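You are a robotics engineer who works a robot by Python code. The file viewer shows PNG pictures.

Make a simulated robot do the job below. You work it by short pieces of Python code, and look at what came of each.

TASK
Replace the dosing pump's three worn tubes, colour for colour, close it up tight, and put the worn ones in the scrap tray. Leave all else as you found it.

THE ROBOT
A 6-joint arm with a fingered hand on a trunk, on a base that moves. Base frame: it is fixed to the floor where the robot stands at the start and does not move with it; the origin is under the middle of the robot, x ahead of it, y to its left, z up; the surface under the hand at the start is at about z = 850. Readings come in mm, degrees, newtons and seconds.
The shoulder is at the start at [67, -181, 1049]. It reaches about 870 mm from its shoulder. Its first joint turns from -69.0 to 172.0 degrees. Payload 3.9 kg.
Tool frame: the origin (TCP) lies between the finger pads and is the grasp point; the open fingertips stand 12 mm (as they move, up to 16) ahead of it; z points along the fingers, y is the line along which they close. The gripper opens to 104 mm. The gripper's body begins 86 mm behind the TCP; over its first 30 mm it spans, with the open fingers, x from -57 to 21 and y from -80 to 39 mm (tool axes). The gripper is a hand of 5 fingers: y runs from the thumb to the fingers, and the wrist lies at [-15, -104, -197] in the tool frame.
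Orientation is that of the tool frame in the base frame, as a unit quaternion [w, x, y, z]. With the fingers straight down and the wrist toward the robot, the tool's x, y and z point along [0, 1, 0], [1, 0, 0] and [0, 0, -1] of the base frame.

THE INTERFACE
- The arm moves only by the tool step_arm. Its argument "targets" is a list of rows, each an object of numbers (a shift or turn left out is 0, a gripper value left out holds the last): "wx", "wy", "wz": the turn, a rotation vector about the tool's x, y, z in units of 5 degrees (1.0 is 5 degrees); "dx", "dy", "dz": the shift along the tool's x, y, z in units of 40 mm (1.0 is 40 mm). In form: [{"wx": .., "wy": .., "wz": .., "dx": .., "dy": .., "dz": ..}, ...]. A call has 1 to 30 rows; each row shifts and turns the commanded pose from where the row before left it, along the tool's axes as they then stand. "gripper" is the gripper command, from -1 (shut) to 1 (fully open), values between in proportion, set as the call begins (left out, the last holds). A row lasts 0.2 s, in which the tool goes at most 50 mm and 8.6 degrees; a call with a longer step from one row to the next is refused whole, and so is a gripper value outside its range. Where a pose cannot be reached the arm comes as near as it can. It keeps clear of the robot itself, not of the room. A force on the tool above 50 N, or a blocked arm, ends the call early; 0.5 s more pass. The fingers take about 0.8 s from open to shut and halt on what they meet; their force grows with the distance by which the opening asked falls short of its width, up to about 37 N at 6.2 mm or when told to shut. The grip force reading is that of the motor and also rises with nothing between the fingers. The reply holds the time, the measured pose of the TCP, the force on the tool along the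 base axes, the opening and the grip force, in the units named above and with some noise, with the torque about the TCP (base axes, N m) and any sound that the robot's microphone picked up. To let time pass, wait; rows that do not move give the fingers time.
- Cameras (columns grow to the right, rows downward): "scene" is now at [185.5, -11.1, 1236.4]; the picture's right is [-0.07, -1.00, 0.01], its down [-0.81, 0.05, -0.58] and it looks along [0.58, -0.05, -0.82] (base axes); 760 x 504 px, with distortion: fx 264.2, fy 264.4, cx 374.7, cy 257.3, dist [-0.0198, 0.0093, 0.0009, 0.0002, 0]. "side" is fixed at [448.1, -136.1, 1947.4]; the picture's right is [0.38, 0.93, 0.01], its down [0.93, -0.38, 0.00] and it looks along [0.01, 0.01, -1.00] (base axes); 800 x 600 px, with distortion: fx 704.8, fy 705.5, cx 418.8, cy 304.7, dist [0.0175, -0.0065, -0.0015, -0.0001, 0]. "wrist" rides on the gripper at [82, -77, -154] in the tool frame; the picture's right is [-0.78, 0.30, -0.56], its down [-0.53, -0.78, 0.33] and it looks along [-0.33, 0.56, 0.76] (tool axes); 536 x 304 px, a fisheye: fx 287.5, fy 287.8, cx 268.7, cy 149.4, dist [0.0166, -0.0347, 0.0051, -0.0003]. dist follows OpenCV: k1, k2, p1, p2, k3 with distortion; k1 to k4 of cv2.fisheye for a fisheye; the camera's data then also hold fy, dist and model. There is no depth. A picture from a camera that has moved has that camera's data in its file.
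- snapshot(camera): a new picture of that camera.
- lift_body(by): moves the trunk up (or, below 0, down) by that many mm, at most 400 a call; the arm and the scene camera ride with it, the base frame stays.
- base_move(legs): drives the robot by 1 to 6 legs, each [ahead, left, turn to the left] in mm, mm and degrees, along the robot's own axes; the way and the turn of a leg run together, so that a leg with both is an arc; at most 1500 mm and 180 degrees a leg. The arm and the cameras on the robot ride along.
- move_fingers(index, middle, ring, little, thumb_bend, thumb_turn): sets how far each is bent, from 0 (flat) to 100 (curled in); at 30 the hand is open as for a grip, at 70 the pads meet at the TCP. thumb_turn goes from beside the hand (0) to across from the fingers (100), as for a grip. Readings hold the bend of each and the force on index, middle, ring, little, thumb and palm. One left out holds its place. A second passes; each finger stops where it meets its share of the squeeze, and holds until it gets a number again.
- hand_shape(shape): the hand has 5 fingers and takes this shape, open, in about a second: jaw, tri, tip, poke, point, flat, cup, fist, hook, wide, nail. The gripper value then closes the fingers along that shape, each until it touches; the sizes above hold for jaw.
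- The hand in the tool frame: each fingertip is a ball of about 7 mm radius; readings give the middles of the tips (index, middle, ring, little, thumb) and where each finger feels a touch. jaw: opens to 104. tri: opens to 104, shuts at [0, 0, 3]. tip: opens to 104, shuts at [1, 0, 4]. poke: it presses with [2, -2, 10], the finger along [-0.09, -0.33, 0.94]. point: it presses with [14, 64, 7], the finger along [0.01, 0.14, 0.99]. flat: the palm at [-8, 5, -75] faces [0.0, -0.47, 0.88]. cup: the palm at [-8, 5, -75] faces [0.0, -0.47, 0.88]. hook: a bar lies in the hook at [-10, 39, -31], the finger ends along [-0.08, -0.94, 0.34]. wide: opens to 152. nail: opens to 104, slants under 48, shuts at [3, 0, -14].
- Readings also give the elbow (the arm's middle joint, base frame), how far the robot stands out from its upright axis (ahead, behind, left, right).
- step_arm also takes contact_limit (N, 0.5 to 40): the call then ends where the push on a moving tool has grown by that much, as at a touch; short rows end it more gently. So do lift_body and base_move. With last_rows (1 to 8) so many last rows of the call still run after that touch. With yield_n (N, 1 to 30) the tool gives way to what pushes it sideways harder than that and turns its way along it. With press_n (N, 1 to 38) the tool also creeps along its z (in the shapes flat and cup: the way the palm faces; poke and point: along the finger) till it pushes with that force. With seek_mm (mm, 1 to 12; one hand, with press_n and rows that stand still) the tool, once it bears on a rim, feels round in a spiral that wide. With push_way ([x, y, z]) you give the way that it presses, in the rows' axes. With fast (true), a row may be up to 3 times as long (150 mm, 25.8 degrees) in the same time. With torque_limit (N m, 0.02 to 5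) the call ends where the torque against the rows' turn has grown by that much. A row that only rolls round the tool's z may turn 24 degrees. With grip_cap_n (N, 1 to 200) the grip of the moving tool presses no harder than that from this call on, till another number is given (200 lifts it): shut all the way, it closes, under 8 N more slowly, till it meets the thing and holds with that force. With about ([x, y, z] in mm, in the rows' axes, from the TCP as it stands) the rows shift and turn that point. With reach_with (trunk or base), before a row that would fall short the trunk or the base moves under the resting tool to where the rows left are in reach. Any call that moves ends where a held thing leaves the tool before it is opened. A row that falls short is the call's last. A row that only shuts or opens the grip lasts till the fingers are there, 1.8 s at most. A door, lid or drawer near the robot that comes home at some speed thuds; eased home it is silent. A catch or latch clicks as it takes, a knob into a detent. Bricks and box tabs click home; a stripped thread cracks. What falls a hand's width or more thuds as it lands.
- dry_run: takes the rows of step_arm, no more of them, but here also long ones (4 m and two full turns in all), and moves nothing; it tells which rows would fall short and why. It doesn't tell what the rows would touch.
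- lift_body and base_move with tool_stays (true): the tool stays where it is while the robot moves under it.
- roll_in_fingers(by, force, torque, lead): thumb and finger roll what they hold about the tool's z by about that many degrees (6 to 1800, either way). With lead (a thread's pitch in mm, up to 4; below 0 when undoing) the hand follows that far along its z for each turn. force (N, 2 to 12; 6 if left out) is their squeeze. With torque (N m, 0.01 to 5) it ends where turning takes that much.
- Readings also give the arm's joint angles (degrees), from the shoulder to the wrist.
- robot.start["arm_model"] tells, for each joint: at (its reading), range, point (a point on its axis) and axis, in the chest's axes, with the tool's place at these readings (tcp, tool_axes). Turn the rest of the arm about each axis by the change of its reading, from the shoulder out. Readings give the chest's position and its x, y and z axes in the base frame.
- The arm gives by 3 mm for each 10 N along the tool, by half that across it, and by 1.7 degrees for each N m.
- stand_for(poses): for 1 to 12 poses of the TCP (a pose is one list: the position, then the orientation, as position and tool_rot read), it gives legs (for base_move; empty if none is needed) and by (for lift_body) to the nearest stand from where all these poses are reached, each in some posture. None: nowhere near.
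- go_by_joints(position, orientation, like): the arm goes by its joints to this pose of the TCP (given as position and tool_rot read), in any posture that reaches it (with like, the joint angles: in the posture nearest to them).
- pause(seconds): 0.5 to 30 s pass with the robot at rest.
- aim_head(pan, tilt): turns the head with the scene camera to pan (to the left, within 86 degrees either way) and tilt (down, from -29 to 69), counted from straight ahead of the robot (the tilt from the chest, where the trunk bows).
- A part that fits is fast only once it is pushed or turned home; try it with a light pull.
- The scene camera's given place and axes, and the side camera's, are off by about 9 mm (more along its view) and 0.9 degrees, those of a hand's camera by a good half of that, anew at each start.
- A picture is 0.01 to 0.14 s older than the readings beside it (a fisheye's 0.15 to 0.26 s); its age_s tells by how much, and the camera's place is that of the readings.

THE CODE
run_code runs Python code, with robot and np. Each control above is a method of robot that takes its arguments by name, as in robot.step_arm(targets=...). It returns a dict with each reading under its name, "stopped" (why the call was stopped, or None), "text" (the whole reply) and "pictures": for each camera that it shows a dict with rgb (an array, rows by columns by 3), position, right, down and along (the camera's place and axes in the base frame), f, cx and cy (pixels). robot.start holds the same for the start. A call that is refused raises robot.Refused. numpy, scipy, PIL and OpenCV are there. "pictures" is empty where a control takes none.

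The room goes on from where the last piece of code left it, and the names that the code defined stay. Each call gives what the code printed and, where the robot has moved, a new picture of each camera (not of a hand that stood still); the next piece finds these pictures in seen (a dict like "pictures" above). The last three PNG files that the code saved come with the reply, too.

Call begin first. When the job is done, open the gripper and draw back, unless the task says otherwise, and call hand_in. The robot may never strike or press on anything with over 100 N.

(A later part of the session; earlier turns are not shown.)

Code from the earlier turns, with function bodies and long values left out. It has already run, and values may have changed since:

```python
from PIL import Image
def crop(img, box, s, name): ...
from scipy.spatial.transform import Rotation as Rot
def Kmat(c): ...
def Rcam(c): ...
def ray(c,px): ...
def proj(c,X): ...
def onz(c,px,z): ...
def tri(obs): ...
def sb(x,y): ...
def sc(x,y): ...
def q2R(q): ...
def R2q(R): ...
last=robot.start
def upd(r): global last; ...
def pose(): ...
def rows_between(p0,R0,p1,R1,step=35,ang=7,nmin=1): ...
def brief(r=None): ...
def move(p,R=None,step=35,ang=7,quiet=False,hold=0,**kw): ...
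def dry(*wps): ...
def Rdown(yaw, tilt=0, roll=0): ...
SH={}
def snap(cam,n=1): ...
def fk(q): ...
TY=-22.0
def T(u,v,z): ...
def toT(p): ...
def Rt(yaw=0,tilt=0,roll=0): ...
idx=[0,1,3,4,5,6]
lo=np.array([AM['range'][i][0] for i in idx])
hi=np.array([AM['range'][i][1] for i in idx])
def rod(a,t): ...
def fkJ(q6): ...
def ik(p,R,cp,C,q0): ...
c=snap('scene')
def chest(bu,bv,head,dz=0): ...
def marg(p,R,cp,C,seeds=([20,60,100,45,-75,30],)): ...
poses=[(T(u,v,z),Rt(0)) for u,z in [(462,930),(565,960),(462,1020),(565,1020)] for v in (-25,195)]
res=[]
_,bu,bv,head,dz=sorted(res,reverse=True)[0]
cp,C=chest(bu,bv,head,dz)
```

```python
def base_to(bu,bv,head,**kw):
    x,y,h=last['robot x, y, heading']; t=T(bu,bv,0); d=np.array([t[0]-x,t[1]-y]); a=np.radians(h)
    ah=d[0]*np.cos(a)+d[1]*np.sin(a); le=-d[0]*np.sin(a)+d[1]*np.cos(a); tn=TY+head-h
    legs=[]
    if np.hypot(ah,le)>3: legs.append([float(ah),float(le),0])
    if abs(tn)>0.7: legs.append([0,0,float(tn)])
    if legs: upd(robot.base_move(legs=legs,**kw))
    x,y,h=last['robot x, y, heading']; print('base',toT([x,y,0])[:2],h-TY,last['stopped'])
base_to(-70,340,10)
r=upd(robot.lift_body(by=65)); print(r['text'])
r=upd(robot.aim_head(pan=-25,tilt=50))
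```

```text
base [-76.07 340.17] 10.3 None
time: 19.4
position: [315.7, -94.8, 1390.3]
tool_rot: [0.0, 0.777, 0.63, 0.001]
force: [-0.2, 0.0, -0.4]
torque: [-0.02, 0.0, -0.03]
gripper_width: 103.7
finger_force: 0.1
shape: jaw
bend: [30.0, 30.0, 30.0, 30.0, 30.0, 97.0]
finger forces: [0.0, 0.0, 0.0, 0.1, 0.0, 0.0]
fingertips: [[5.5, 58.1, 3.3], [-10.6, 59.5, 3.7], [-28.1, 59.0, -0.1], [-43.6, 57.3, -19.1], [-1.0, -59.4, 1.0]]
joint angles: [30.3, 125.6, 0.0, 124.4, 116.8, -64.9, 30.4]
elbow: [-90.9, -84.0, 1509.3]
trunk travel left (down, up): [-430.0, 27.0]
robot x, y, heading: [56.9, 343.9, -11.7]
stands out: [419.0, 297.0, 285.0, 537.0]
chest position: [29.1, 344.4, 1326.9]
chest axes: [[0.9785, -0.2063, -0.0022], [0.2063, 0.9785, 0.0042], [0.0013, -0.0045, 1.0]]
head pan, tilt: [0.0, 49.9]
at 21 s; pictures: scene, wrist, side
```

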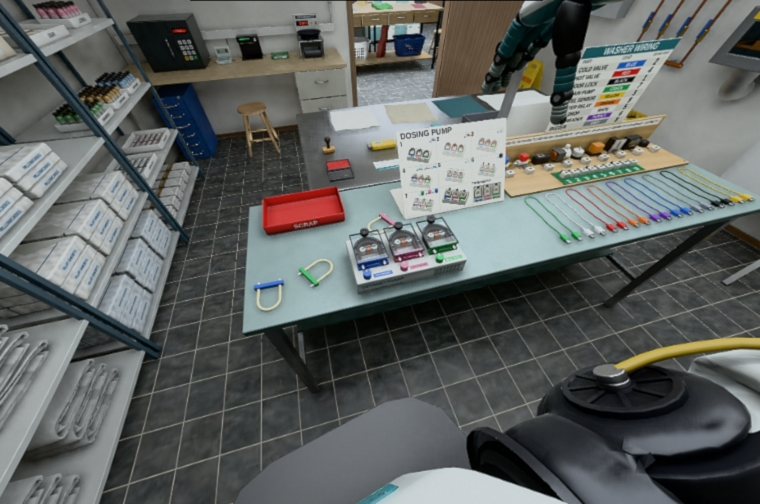

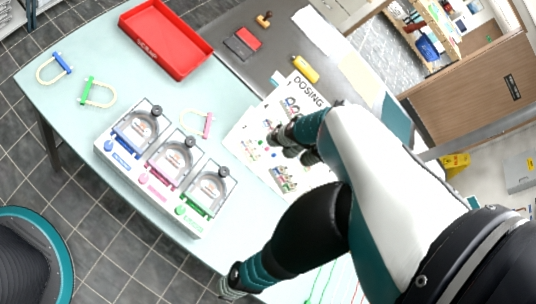

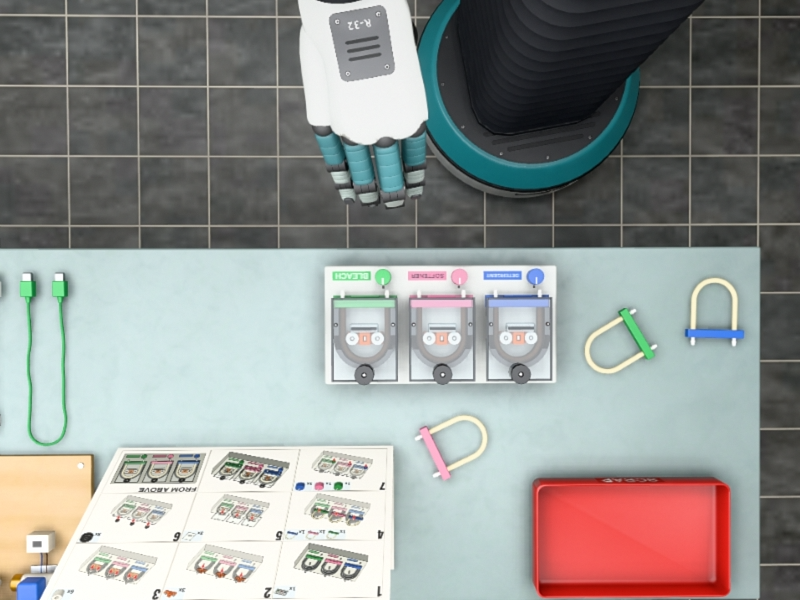

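```python
def curchest(): return np.array(last['chest position'],float), np.array(last['chest axes']).T
def curq(): return np.array(last['joint angles'])[idx]
def check(*wps,verbose=True):
    cp,C=curchest(); q=curq(); p0,R0=pose(); worst=1e9
    for p,R in wps:
        p=np.array(p,float); rv=Rot.from_matrix(R0.T@R).as_rotvec(); n=max(2,int(np.linalg.norm(p-p0)/30),int(np.degrees(np.linalg.norm(rv))/8))
        for i in range(1,n+1):
            q,e=ik(p0+(p-p0)*i/n,R0@Rot.from_rotvec(rv*i/n).as_matrix(),cp,C,q)
            worst=min(worst,min((q-lo).min(),(hi-q).min(),abs(q[4]))-e)
        if verbose: print(toT(p),q,'err',round(e,1),'worst',round(worst,1))
        p0,R0=p,R
    return worst
SH['s2']=snap('scene',3)
wp=[(T(440,-20,1250),Rt(5)),(T(480,0,1100),Rt(0))]
w=check(*wp); dry(*wp)
if w>3:
    for p,R in wp: move(p,R)
print(last['text'])
```

```text
[ 440.  -20. 1250.] [  8.08 103.92 116.48  85.13 -59.77  36.21] err 0.2 worst 19.6
[ 480.   -0. 1100.] [-28.7  114.8  113.    56.29 -30.36  70.34] err 0.1 worst 19.6
every row is in reach
fingertips at the last pose, as now bent (base frame): [[502.0, -194.0, 1099.0], [497.0, -210.0, 1098.0], [491.0, -226.0, 1102.0], [483.0, -239.0, 1121.0], [392.0, -156.0, 1100.0]]
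t 23.1 p [402.8, -182.8, 1251.8] F [0.3, 0.6, -1.2] T [-0.01, -0.04, -0.01] w 103.7 ff 0.1 [0.0, 0.0, 0.1, 0.0, 0.1, 0.0] stop: None
t 24.6 p [444.4, -178.9, 1100.0] F [0.7, 0.5, 0.5] T [0.03, 0.02, 0.02] w 103.7 ff 0.1 [0.0, 0.1, 0.1, 0.1, 0.1, 0.0] stop: None
time: 24.6
position: [444.4, -178.9, 1100.0]
tool_rot: [-0.002, 0.828, 0.56, -0.003]
force: [0.7, 0.5, 0.5]
torque: [0.03, 0.02, 0.02]
gripper_width: 103.7
finger_force: 0.1
shape: jaw
bend: [30.0, 30.0, 30.0, 30.0, 30.0, 97.0]
finger forces: [0.0, 0.1, 0.1, 0.1, 0.1, 0.0]
fingertips: [[5.5, 58.1, 3.3], [-10.6, 59.5, 3.7], [-28.1, 59.0, -0.1], [-43.6, 57.3, -19.1], [-1.0, -59.4, 1.0]]
joint angles: [-27.5, 114.6, 0.0, 114.1, 57.0, -31.9, 69.8]
elbow: [58.0, -147.4, 1436.6]
joints allow a turn about the tool's z of: [60.0, -10.0]
trunk travel left (down, up): [-430.0, 27.0]
robot x, y, heading: [56.9, 343.9, -11.7]
stands out: [561.0, 297.0, 285.0, 564.0]
chest position: [29.3, 344.2, 1327.1]
chest axes: [[0.9785, -0.2064, -0.0038], [0.2064, 0.9785, 0.0038], [0.0029, -0.0045, 1.0]]
head pan, tilt: [-25.0, 49.9]
at 25 s; pictures: scene, wrist, side
```

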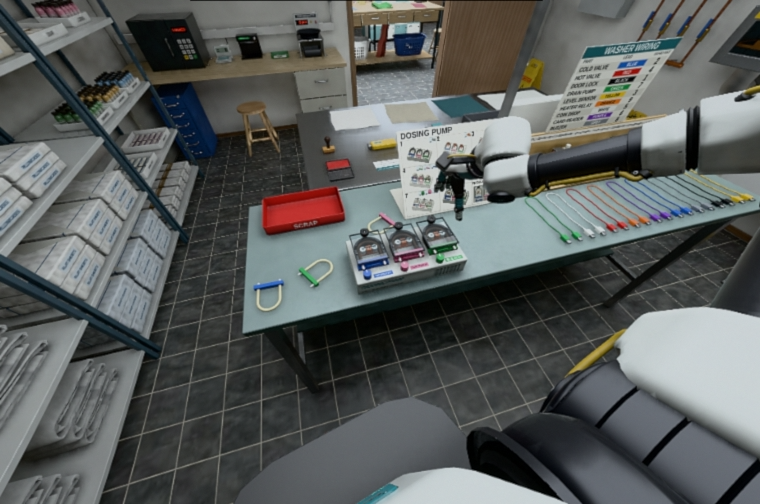

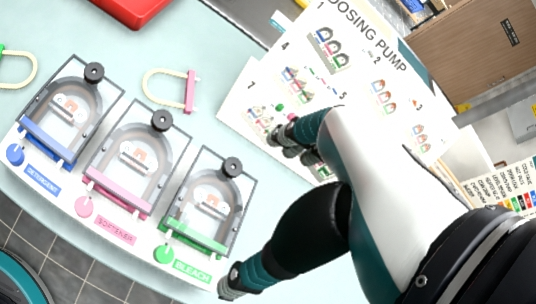

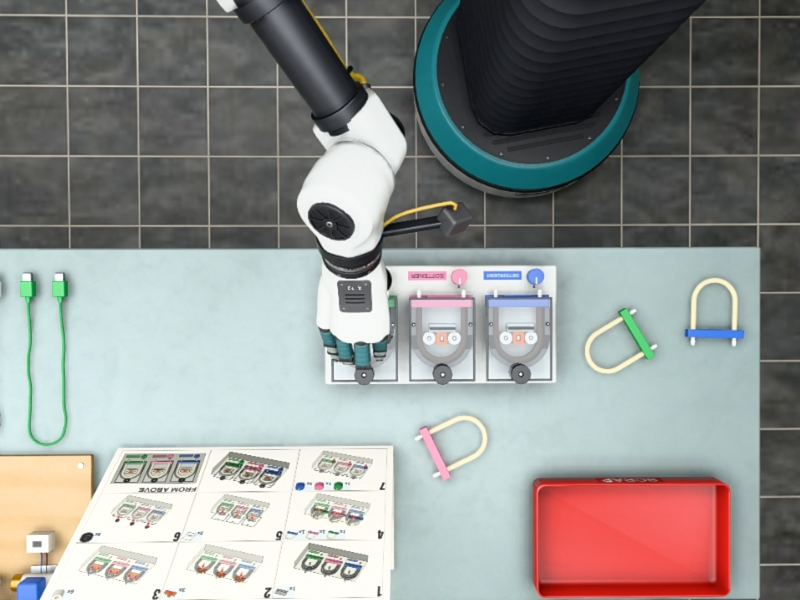

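```python
WV=[]
WV.append(snap('wrist',3))
cp,C=curchest()
for p in [T(480,0,1100),T(480,40,1150),T(500,60,1150),T(470,-60,1100),T(450,-100,1050),T(480,-180,880),T(480,-280,880)]:
    for s in ([20,40,100,30,-80,30],[-28,114,114,57,-30,70]):
        q,e=ik(p,Rt(0),cp,C,s); print(toT(p),q,round(e,1), 'elbow',toT(cp+C@fkJ(q)[3][2]))
```

```text
[ 480.   -0. 1100.] [ 20.3   48.17 110.96  39.84 -89.58  23.65] 0.2 elbow [ 112.86  -62.43 1130.81]
[ 480.   -0. 1100.] [-28.38 114.64 113.21  56.26 -30.64  70.29] 0.1 elbow [ 110.68 -117.96 1434.72]
[ 480.   40. 1150.] [  31.43   38.05  113.47   33.03 -104.59   21.19] 0.0 elbow [ 161.32  -10.55 1120.48]
[ 480.   40. 1150.] [-23.67 123.57 117.53  63.13 -31.58  73.73] 0.0 elbow [ 115.25  -91.73 1483.08]
[ 500.   60. 1150.] [  36.47   29.51  108.65   24.58 -106.79   15.71] 0.1 elbow [ 187.48   35.72 1113.32]
[ 500.   60. 1150.] [-28.96 132.43 114.29  62.74 -24.8   81.14] 0.0 elbow [ 142.76  -54.9  1508.3 ]
[ 470.  -60. 1100.] [  8.41  68.63 108.42  54.97 -71.59  28.34] 0.1 elbow [  67.3  -133.07 1212.67]
[ 470.  -60. 1100.] [-16.88  98.83 109.48  64.97 -41.37  46.46] 0.0 elbow [  67.25 -152.26 1367.58]
[ 450. -100. 1050.] [ -4.42  75.06 105.01  59.65 -56.97  27.84] 19.9 elbow [  45.79 -148.65 1240.33]
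[ 450. -100. 1050.] [ -4.42  75.06 105.01  59.65 -56.97  27.84] 19.9 elbow [  45.79 -148.65 1240.33]
[ 480. -180.  880.] [ 13.84  48.62  64.95  53.57 -50.17 -11.1 ] 0.1 elbow [  90.22  -68.17 1122.22]
[ 480. -180.  880.] [-66.   124.78  72.97 101.91  18.13  35.03] 155.0 elbow [ 196.79  -73.27 1376.76]
[ 480. -280.  880.] [ 39.42  48.93  27.03  62.31 -52.74 -45.43] 31.3 elbow [ 169.21  -55.39 1178.26]
[ 480. -280.  880.] [-66.   121.2   51.24  80.22  35.39  62.01] 158.8 elbow [ 183.12  -87.13 1369.74]
at 25 s; pictures: none, as the robot has not moved
```

```python
qa=curq(); qb,_=ik(T(480,0,1130),Rt(0),cp,C,[20,40,100,30,-80,30])
path=[toT(cp+C@fkJ(qa+(qb-qa)*s)[0]) for s in np.linspace(0,1,7)]
for p in path: print(p)
if min(p[2] for p in path)>1060 and max(p[0] for p in path)<560:
    like=[float(x) for x in (qb[0],qb[1],0,qb[2],qb[3],qb[4],qb[5])]
    r=upd(robot.go_by_joints(position=[float(x) for x in T(480,0,1130)],orientation=R2q(Rt(0)),like=like)); print(r['text'])
```

```text
[ 476.93    2.37 1103.06]
[ 478.73  -39.36 1122.11]
[ 475.73  -66.44 1129.97]
[ 472.47  -76.25 1129.56]
[ 471.94  -67.73 1125.72]
[ 474.95  -41.53 1124.1 ]
[ 480.05   -0.03 1129.98]
time: 28.3
position: [444.8, -180.1, 1130.4]
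tool_rot: [-0.001, 0.83, 0.558, -0.002]
force: [-1.0, -0.1, -0.9]
torque: [0.02, 0.0, -0.01]
gripper_width: 103.7
finger_force: 0.1
shape: jaw
bend: [30.0, 30.0, 30.0, 30.0, 30.0, 97.0]
finger forces: [0.0, 0.0, 0.0, 0.0, 0.0, 0.0]
fingertips: [[5.5, 58.1, 3.3], [-10.6, 59.5, 3.7], [-28.1, 59.0, -0.1], [-43.6, 57.3, -19.1], [-1.0, -59.4, 1.0]]
joint angles: [24.9, 48.7, 0.0, 112.2, 41.4, -95.1, 24.1]
elbow: [97.1, -99.8, 1141.4]
trunk travel left (down, up): [-430.0, 27.0]
robot x, y, heading: [56.9, 343.9, -11.7]
stands out: [561.0, 297.0, 285.0, 510.0]
chest position: [30.3, 345.0, 1326.0]
chest axes: [[0.9785, -0.2063, -0.0036], [0.2063, 0.9785, 0.0036], [0.0027, -0.0043, 1.0]]
head pan, tilt: [-25.0, 49.9]
at 28 s; pictures: scene, wrist, side
```

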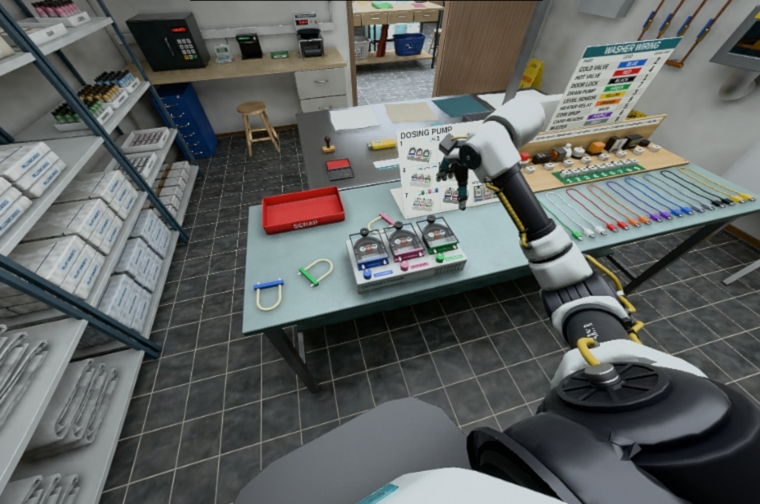

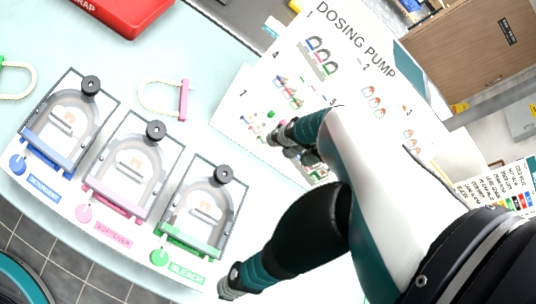

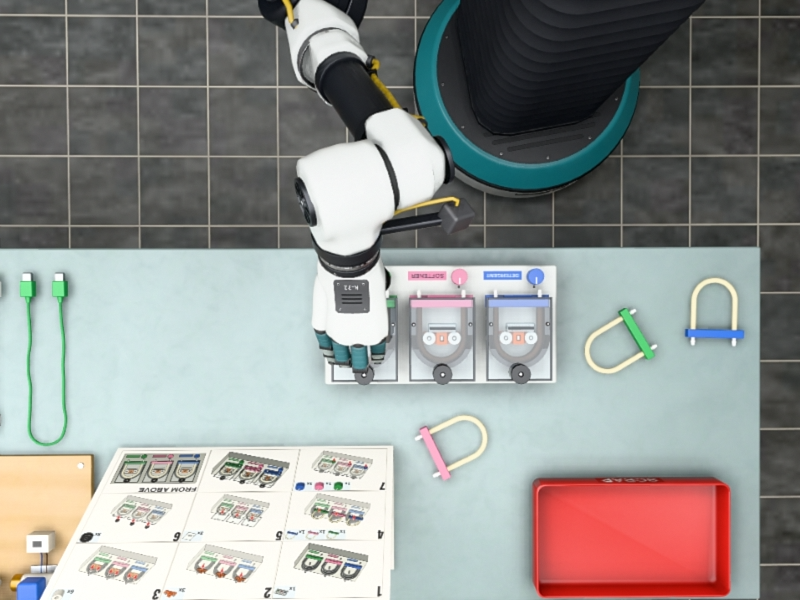

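```python
WV.append(snap('wrist',3))
r=upd(robot.hand_shape(shape='tip')); print(r['fingertips'],r['bend'])
def go(u,v,z,yaw=0,tilt=0,roll=0,minm=3,**kw):
    p=T(u,v,z);R=Rt(yaw,tilt,roll); w=check((p,R),verbose=False)
    if w<minm: raise RuntimeError('margin %.1f at %s'%(w,(u,v,z,yaw,tilt,roll)))
    return move(p,R,**kw)
def view(n=3):
    upd(robot.pause(seconds=0.5)); return snap('wrist',n)
def big(c,name,box=(0,0,536,304),s=3): crop(c['rgb'],box,s,name)
go(510,-40,1015); WV.append(view()); big(WV[-1],'a.png',(0,0,360,304),4)
go(520,70,1015); WV.append(view()); big(WV[-1],'b.png',(0,0,360,304),4)
go(520,180,1015); WV.append(view()); big(WV[-1],'c.png',(0,0,360,304),4)
```

```text
[[-0.7, 58.3, 4.1], [-8.7, -2.8, -45.6], [-25.3, -7.2, -51.7], [-36.1, -8.7, -56.0], [-1.0, -59.4, 1.0]] [31.0, 92.0, 93.0, 92.0, 30.0, 97.0]
t 30.6 p [460.3, -228.9, 1013.8] F [0.3, 0.3, -0.2] T [-0.04, 0.0, -0.02] w 103.9 ff 0.0 [0.0, 0.1, 0.0, 0.1, 0.0, 0.0] stop: None
t 32.5 p [509.5, -129.8, 1014.1] F [-0.2, -0.1, 0.6] T [-0.01, -0.01, -0.03] w 103.9 ff 0.1 [0.0, 0.0, 0.0, 0.1, 0.0, 0.0] stop: None
t 34.3 p [546.3, -29.4, 1018.0] F [0.3, 0.3, -1.0] T [-0.01, 0.02, 0.0] w 103.9 ff 0.1 [0.0, 0.0, 0.1, 0.0, 0.1, 0.0] stop: None
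at 35 s; pictures: scene, wrist, side, a.png, b.png, c.png
```

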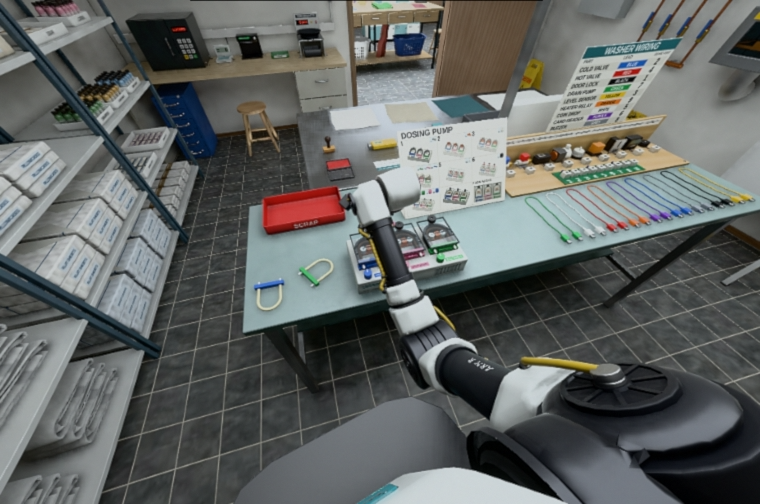

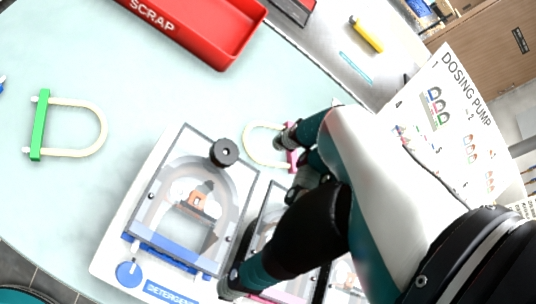

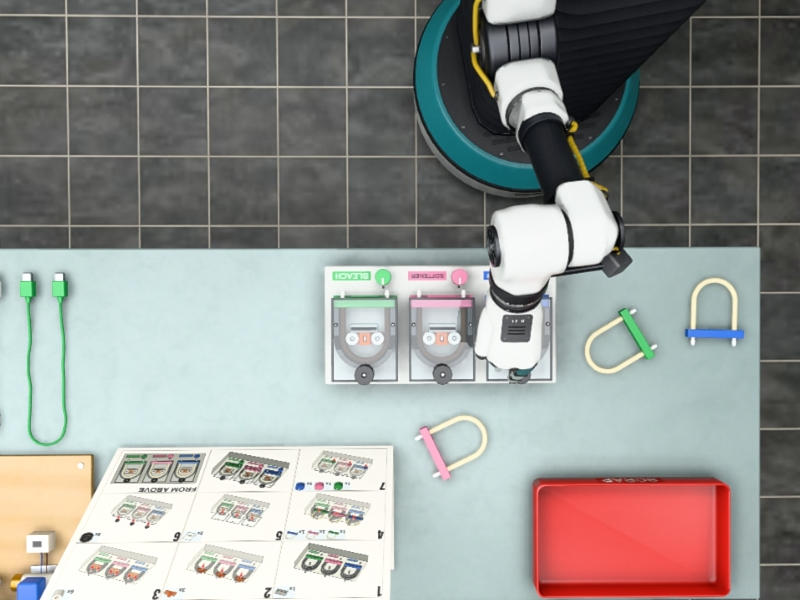

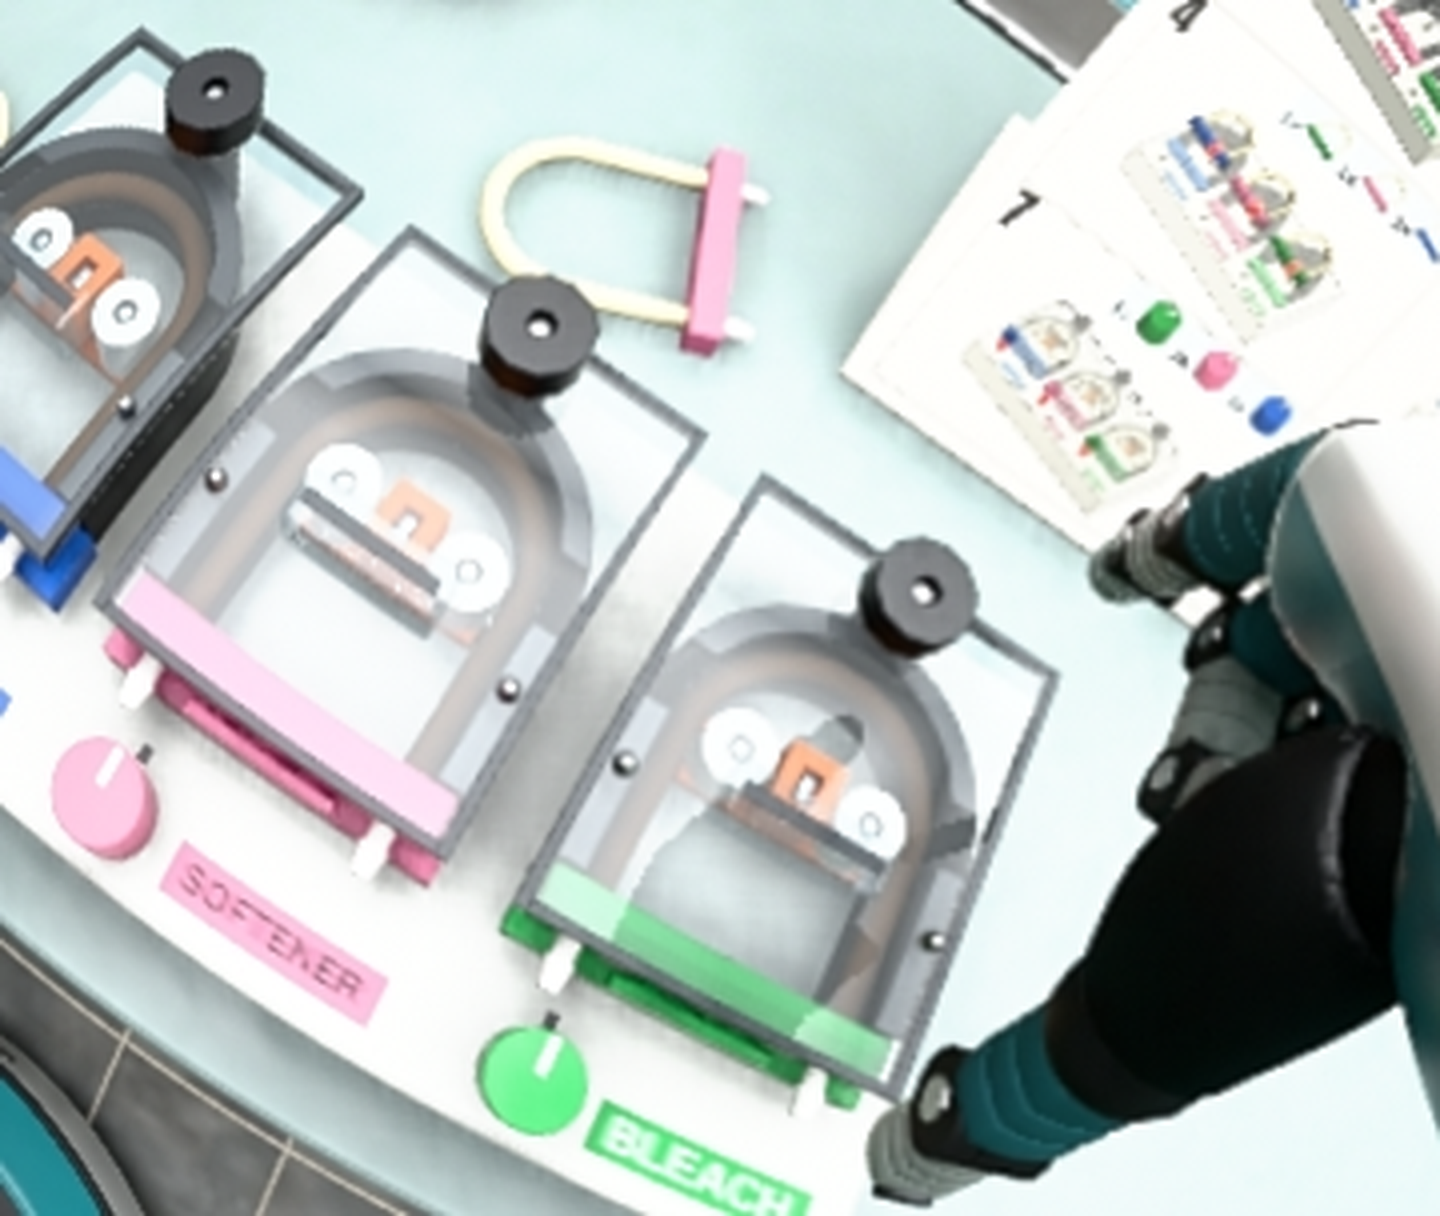

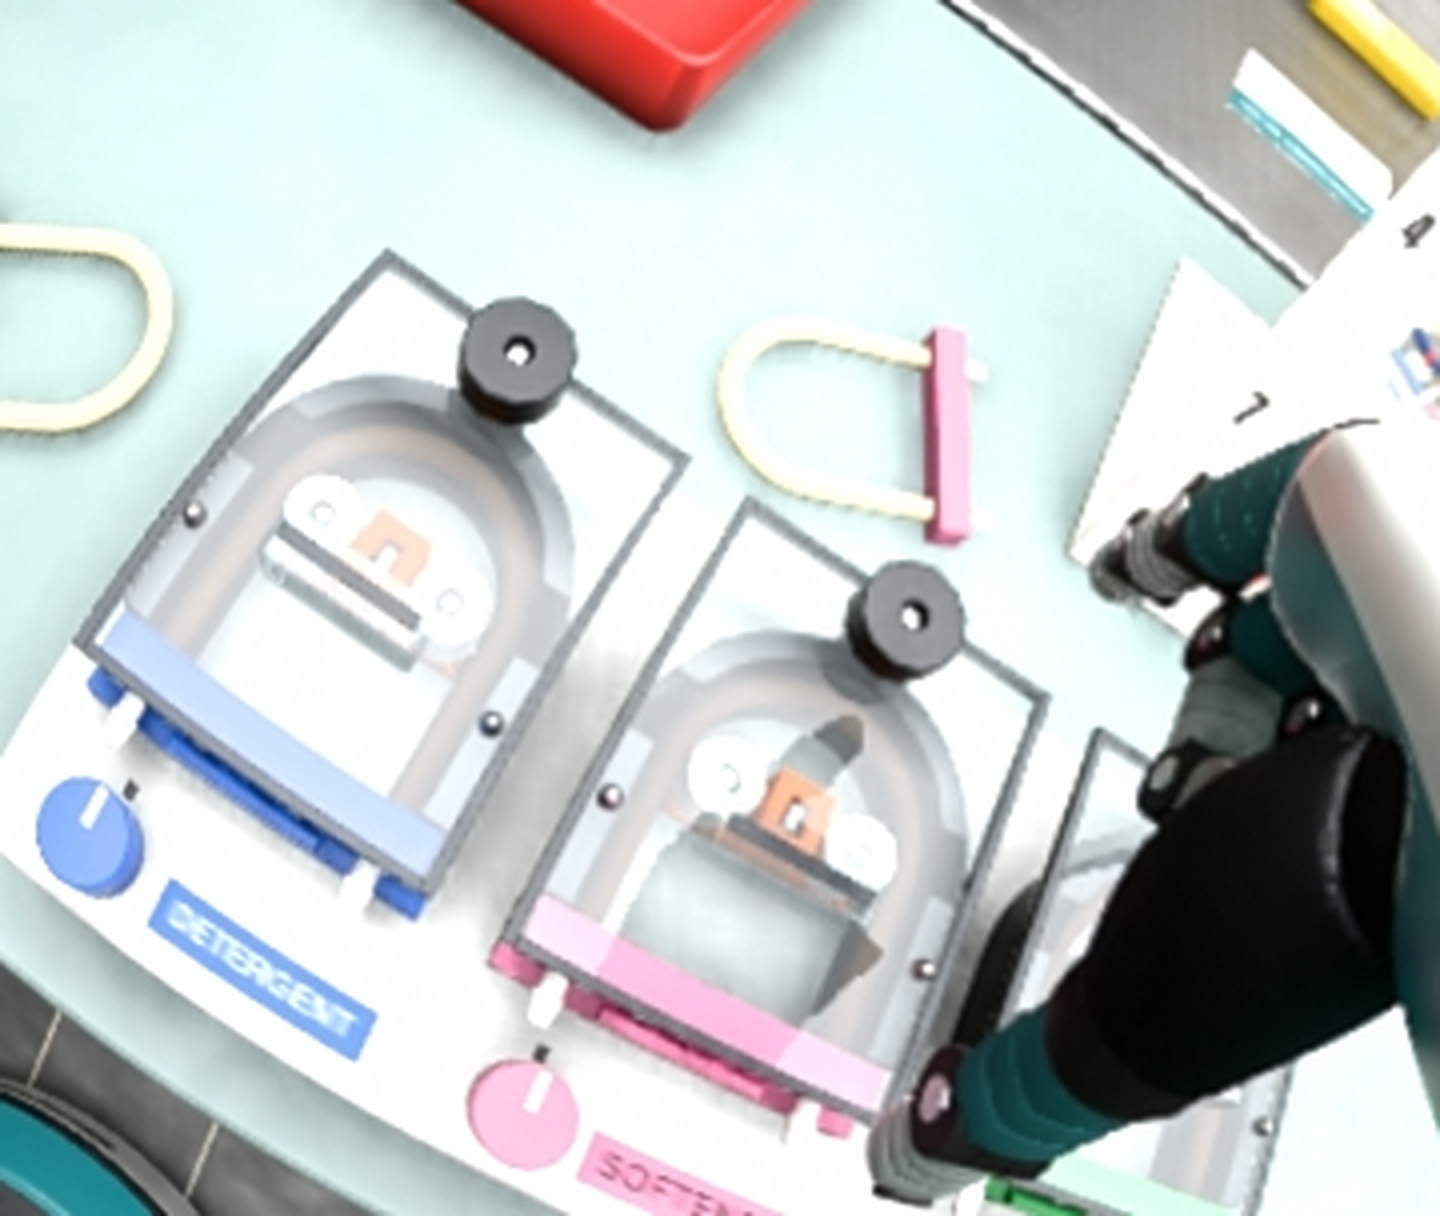

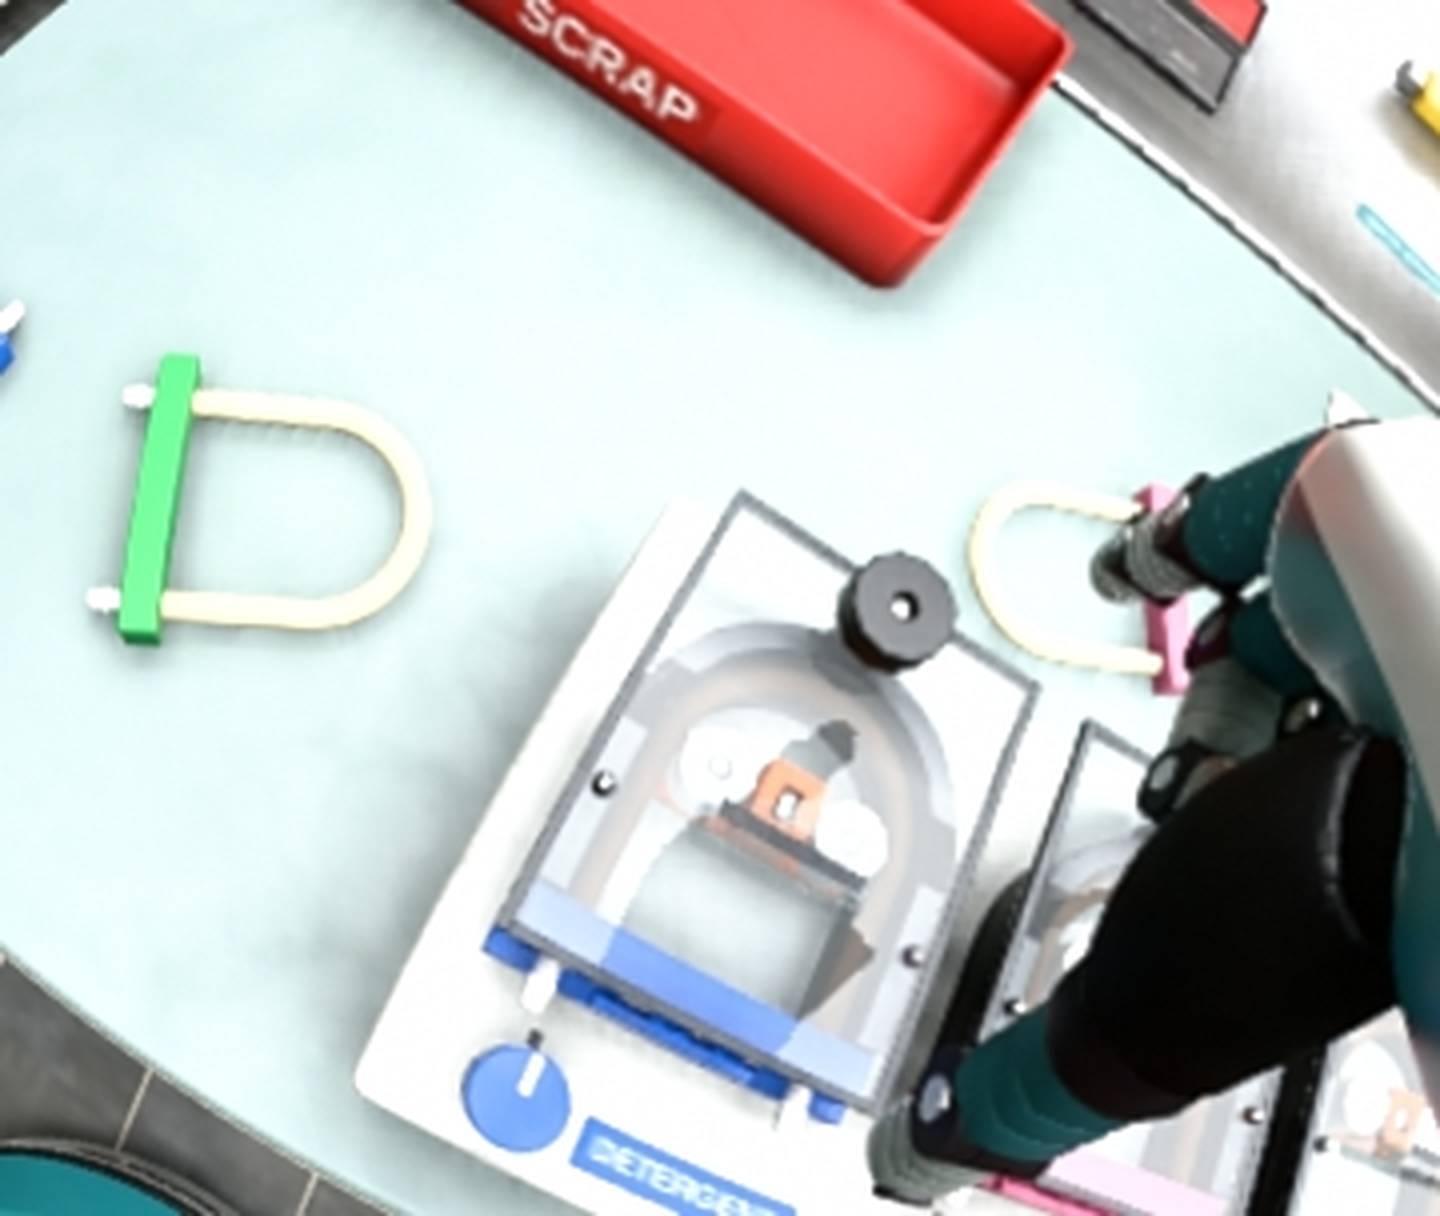

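```python
brief(); print(toT(pose()[0]))
go(520,100,1030,50); WV.append(view()); print(toT(pose()[0])); big(WV[-1],'a.png',(0,0,360,304),4)
go(520,30,1030,25,25); WV.append(view()); print(toT(pose()[0])); big(WV[-1],'b.png',(0,0,360,304),4)
go(520,60,1030,0,0,0,quiet=True)
for a in [(520,60,1030,-20,0,0),(520,40,1020,0,0,25),(520,40,1020,0,0,-25),(520,60,1030,0,35,0),(520,60,1030,0,-20,0)]:
    print(a,check((T(*a[:3]),Rt(*a[3:])),verbose=False), toT(T(*a[:3])+Rt(*a[3:])@np.array([82,-77,-154])))
```

```text
t 34.8 p [546.7, -28.3, 1017.4] F [0.8, -0.2, -1.0] T [0.0, 0.01, -0.02] w 103.9 ff 0.0 [0.0, 0.0, 0.0, 0.1, 0.0, 0.1] stop: None
[ 517.49  178.56 1017.4 ]
t 36.8 p [520.6, -102.9, 1028.6] F [-0.4, -0.2, -0.2] T [-0.03, 0.01, -0.01] w 103.9 ff 0.1 [0.0, 0.0, 0.1, 0.0, 0.1, 0.1] stop: None
[ 521.13   99.89 1029.  ]
t 38.9 p [493.1, -165.6, 1030.8] F [-0.2, -0.1, 0.3] T [0.01, 0.01, -0.02] w 103.9 ff 0.0 [0.0, 0.0, 0.0, 0.1, 0.0, 0.0] stop: None
[ 519.38   31.34 1030.9 ]
(520, 60, 1030, -20, 0, 0) 22.922905396635343 [ 475.69  163.39 1184.  ]
(520, 40, 1020, 0, 0, 25) 31.983419276418964 [ 443.     49.23 1194.23]
(520, 40, 1020, 0, 0, -25) 26.16476864054073 [ 443.    179.4  1124.92]
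(520, 60, 1030, 0, 35, 0) 5.546662114285411 [ 545.26  142.   1200.31]
(520, 60, 1030, 0, -20, 0) 34.27669590410525 [ 394.97  142.   1148.38]
at 41 s; pictures: scene, wrist, side, a.png, b.png
```

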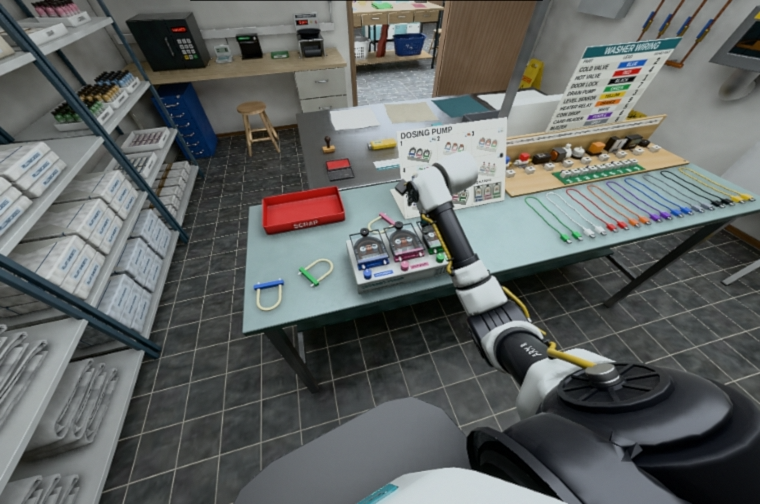

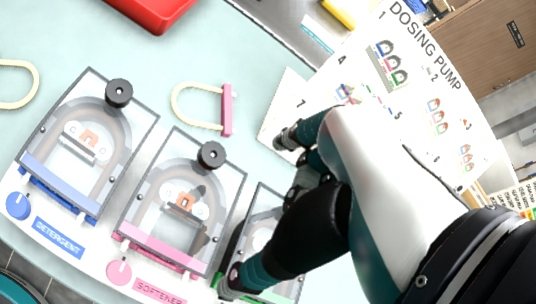

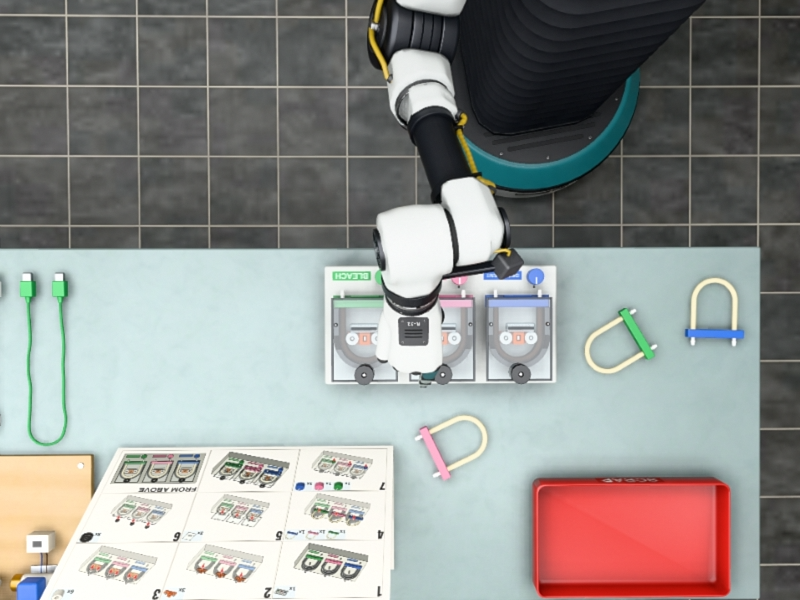

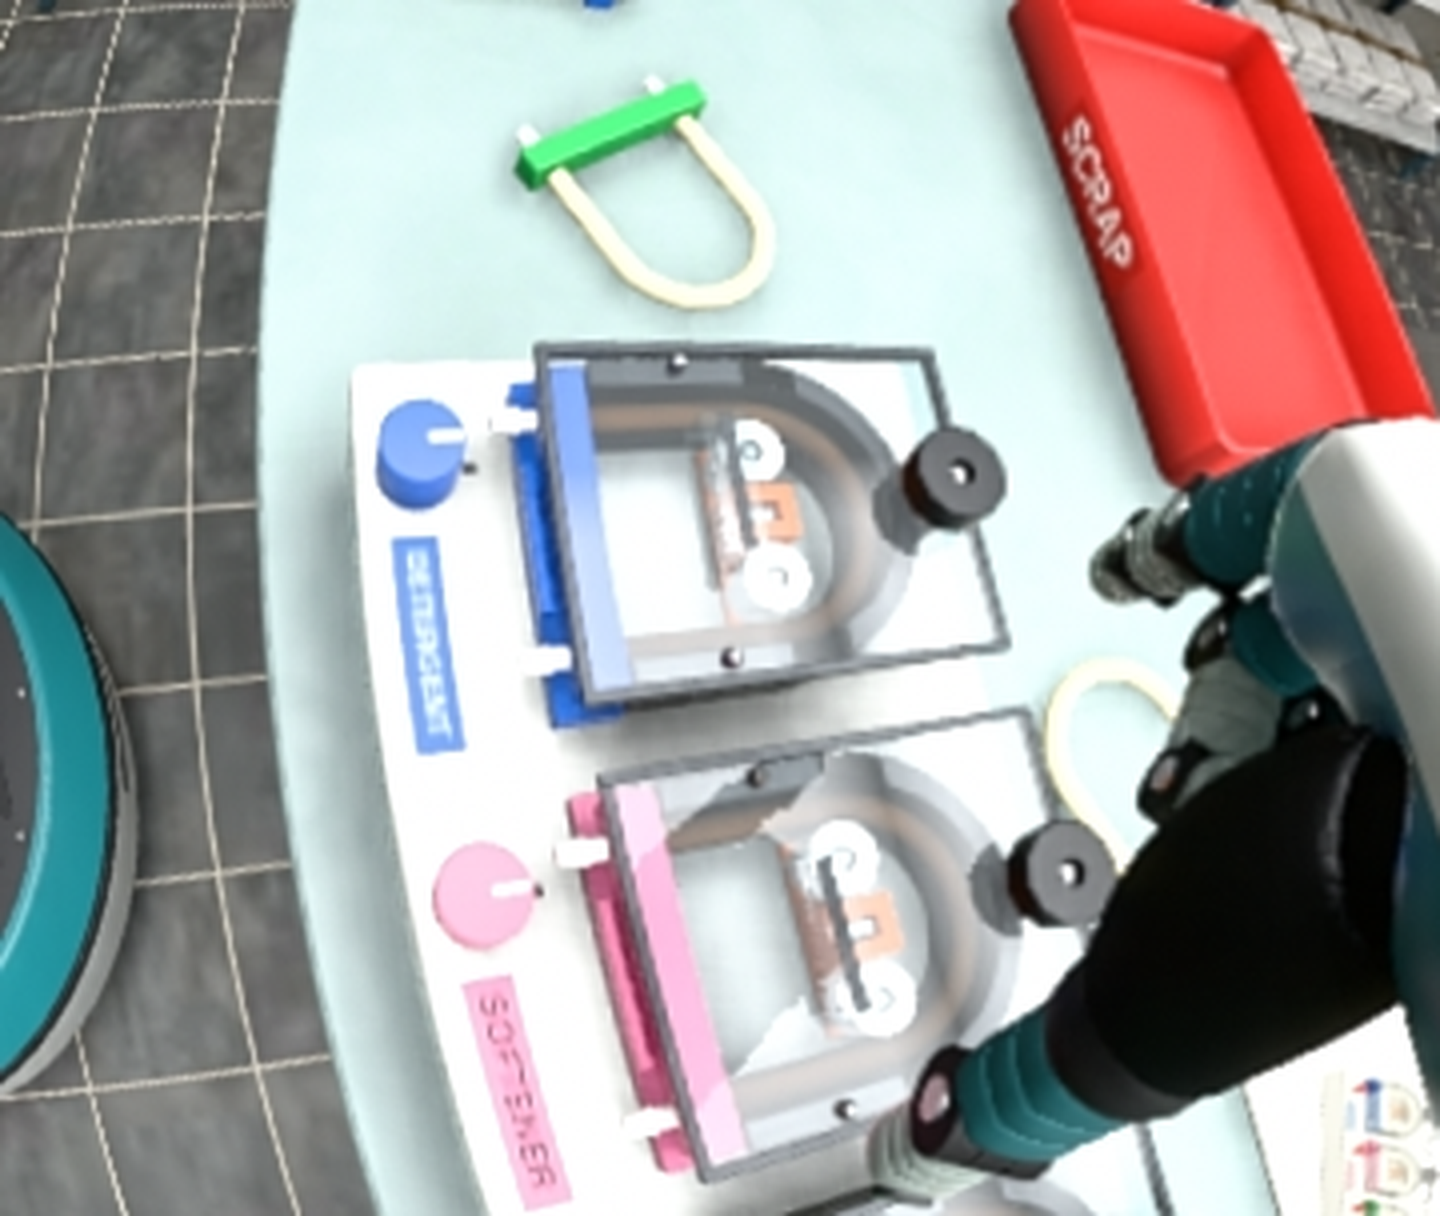

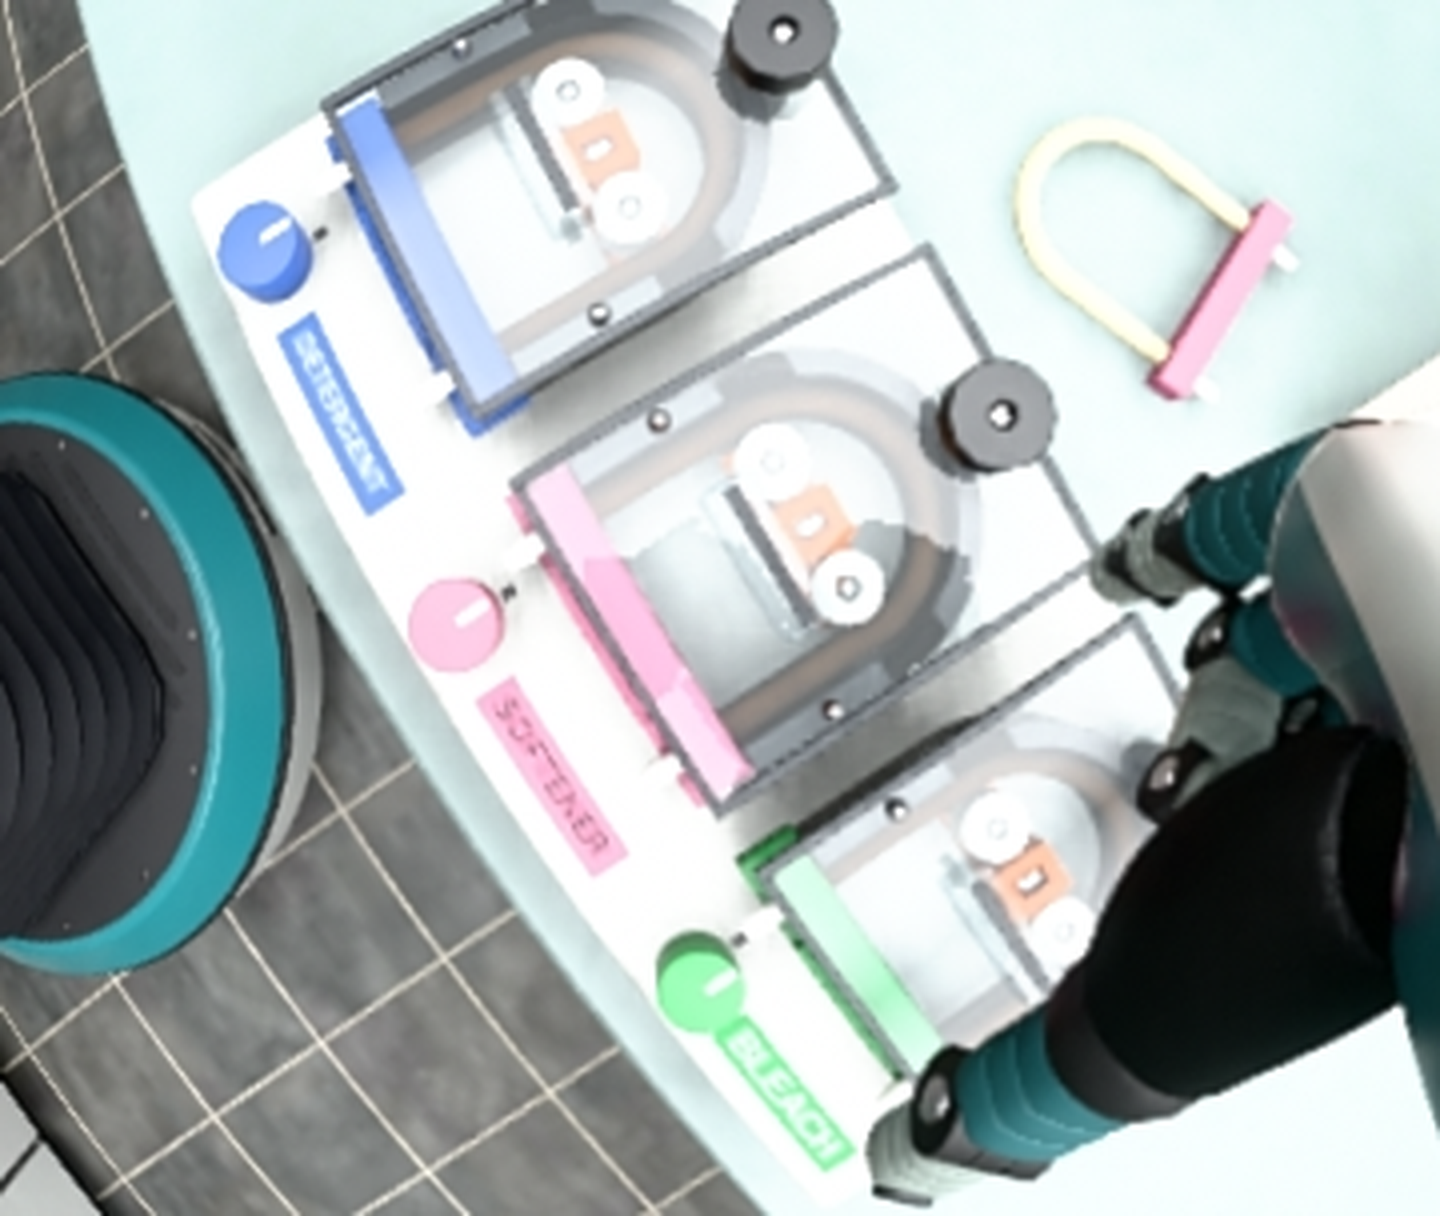

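```python
go(500,60,1060,0,-20,0,quiet=True)
go(440,40,1010,0,-35,0); WV.append(view()); print(toT(pose()[0]),toT(WV[-1]['position'])); big(WV[-1],'a.png',(0,0,360,304),4)
go(500,90,1050,0,0,0,quiet=True)
go(530,150,1020,0,0,-35); WV.append(view()); print(toT(pose()[0]),toT(WV[-1]['position'])); big(WV[-1],'b.png',(0,0,360,304),4)
go(520,90,1050,0,0,0,quiet=True)
go(540,-10,1025,-15,10,20); WV.append(view()); print(toT(pose()[0]),toT(WV[-1]['position'])); big(WV[-1],'c.png',(0,0,360,304),4)
print(len(WV))
```

```text
t 43.5 p [423.2, -127.1, 1010.2] F [0.5, -0.4, 0.0] T [-0.01, 0.01, -0.02] w 103.9 ff 0.1 [0.1, 0.0, 0.1, 0.0, 0.1, 0.0] stop: None
[ 439.68   40.13 1010.6 ] [ 286.73  118.65 1092.7 ]
t 47.3 p [549.8, -59.4, 1018.2] F [-0.4, 0.7, -0.8] T [-0.02, 0.0, 0.01] w 103.9 ff 0.0 [0.0, 0.1, 0.0, 0.0, 0.0, 0.1] stop: None
[ 531.42  150.75 1017.9 ] [ 454.42  305.04 1098.8 ]
t 50.7 p [496.1, -214.0, 1023.4] F [0.2, 0.4, 0.4] T [-0.01, 0.01, 0.03] w 103.9 ff 0.1 [0.0, 0.0, 0.0, 0.0, 0.0, 0.1] stop: None
[ 541.44  -11.51 1023.2 ] [ 502.1    23.39 1207.1 ]
10
at 51 s; pictures: scene, wrist, side, a.png, b.png, c.png
```

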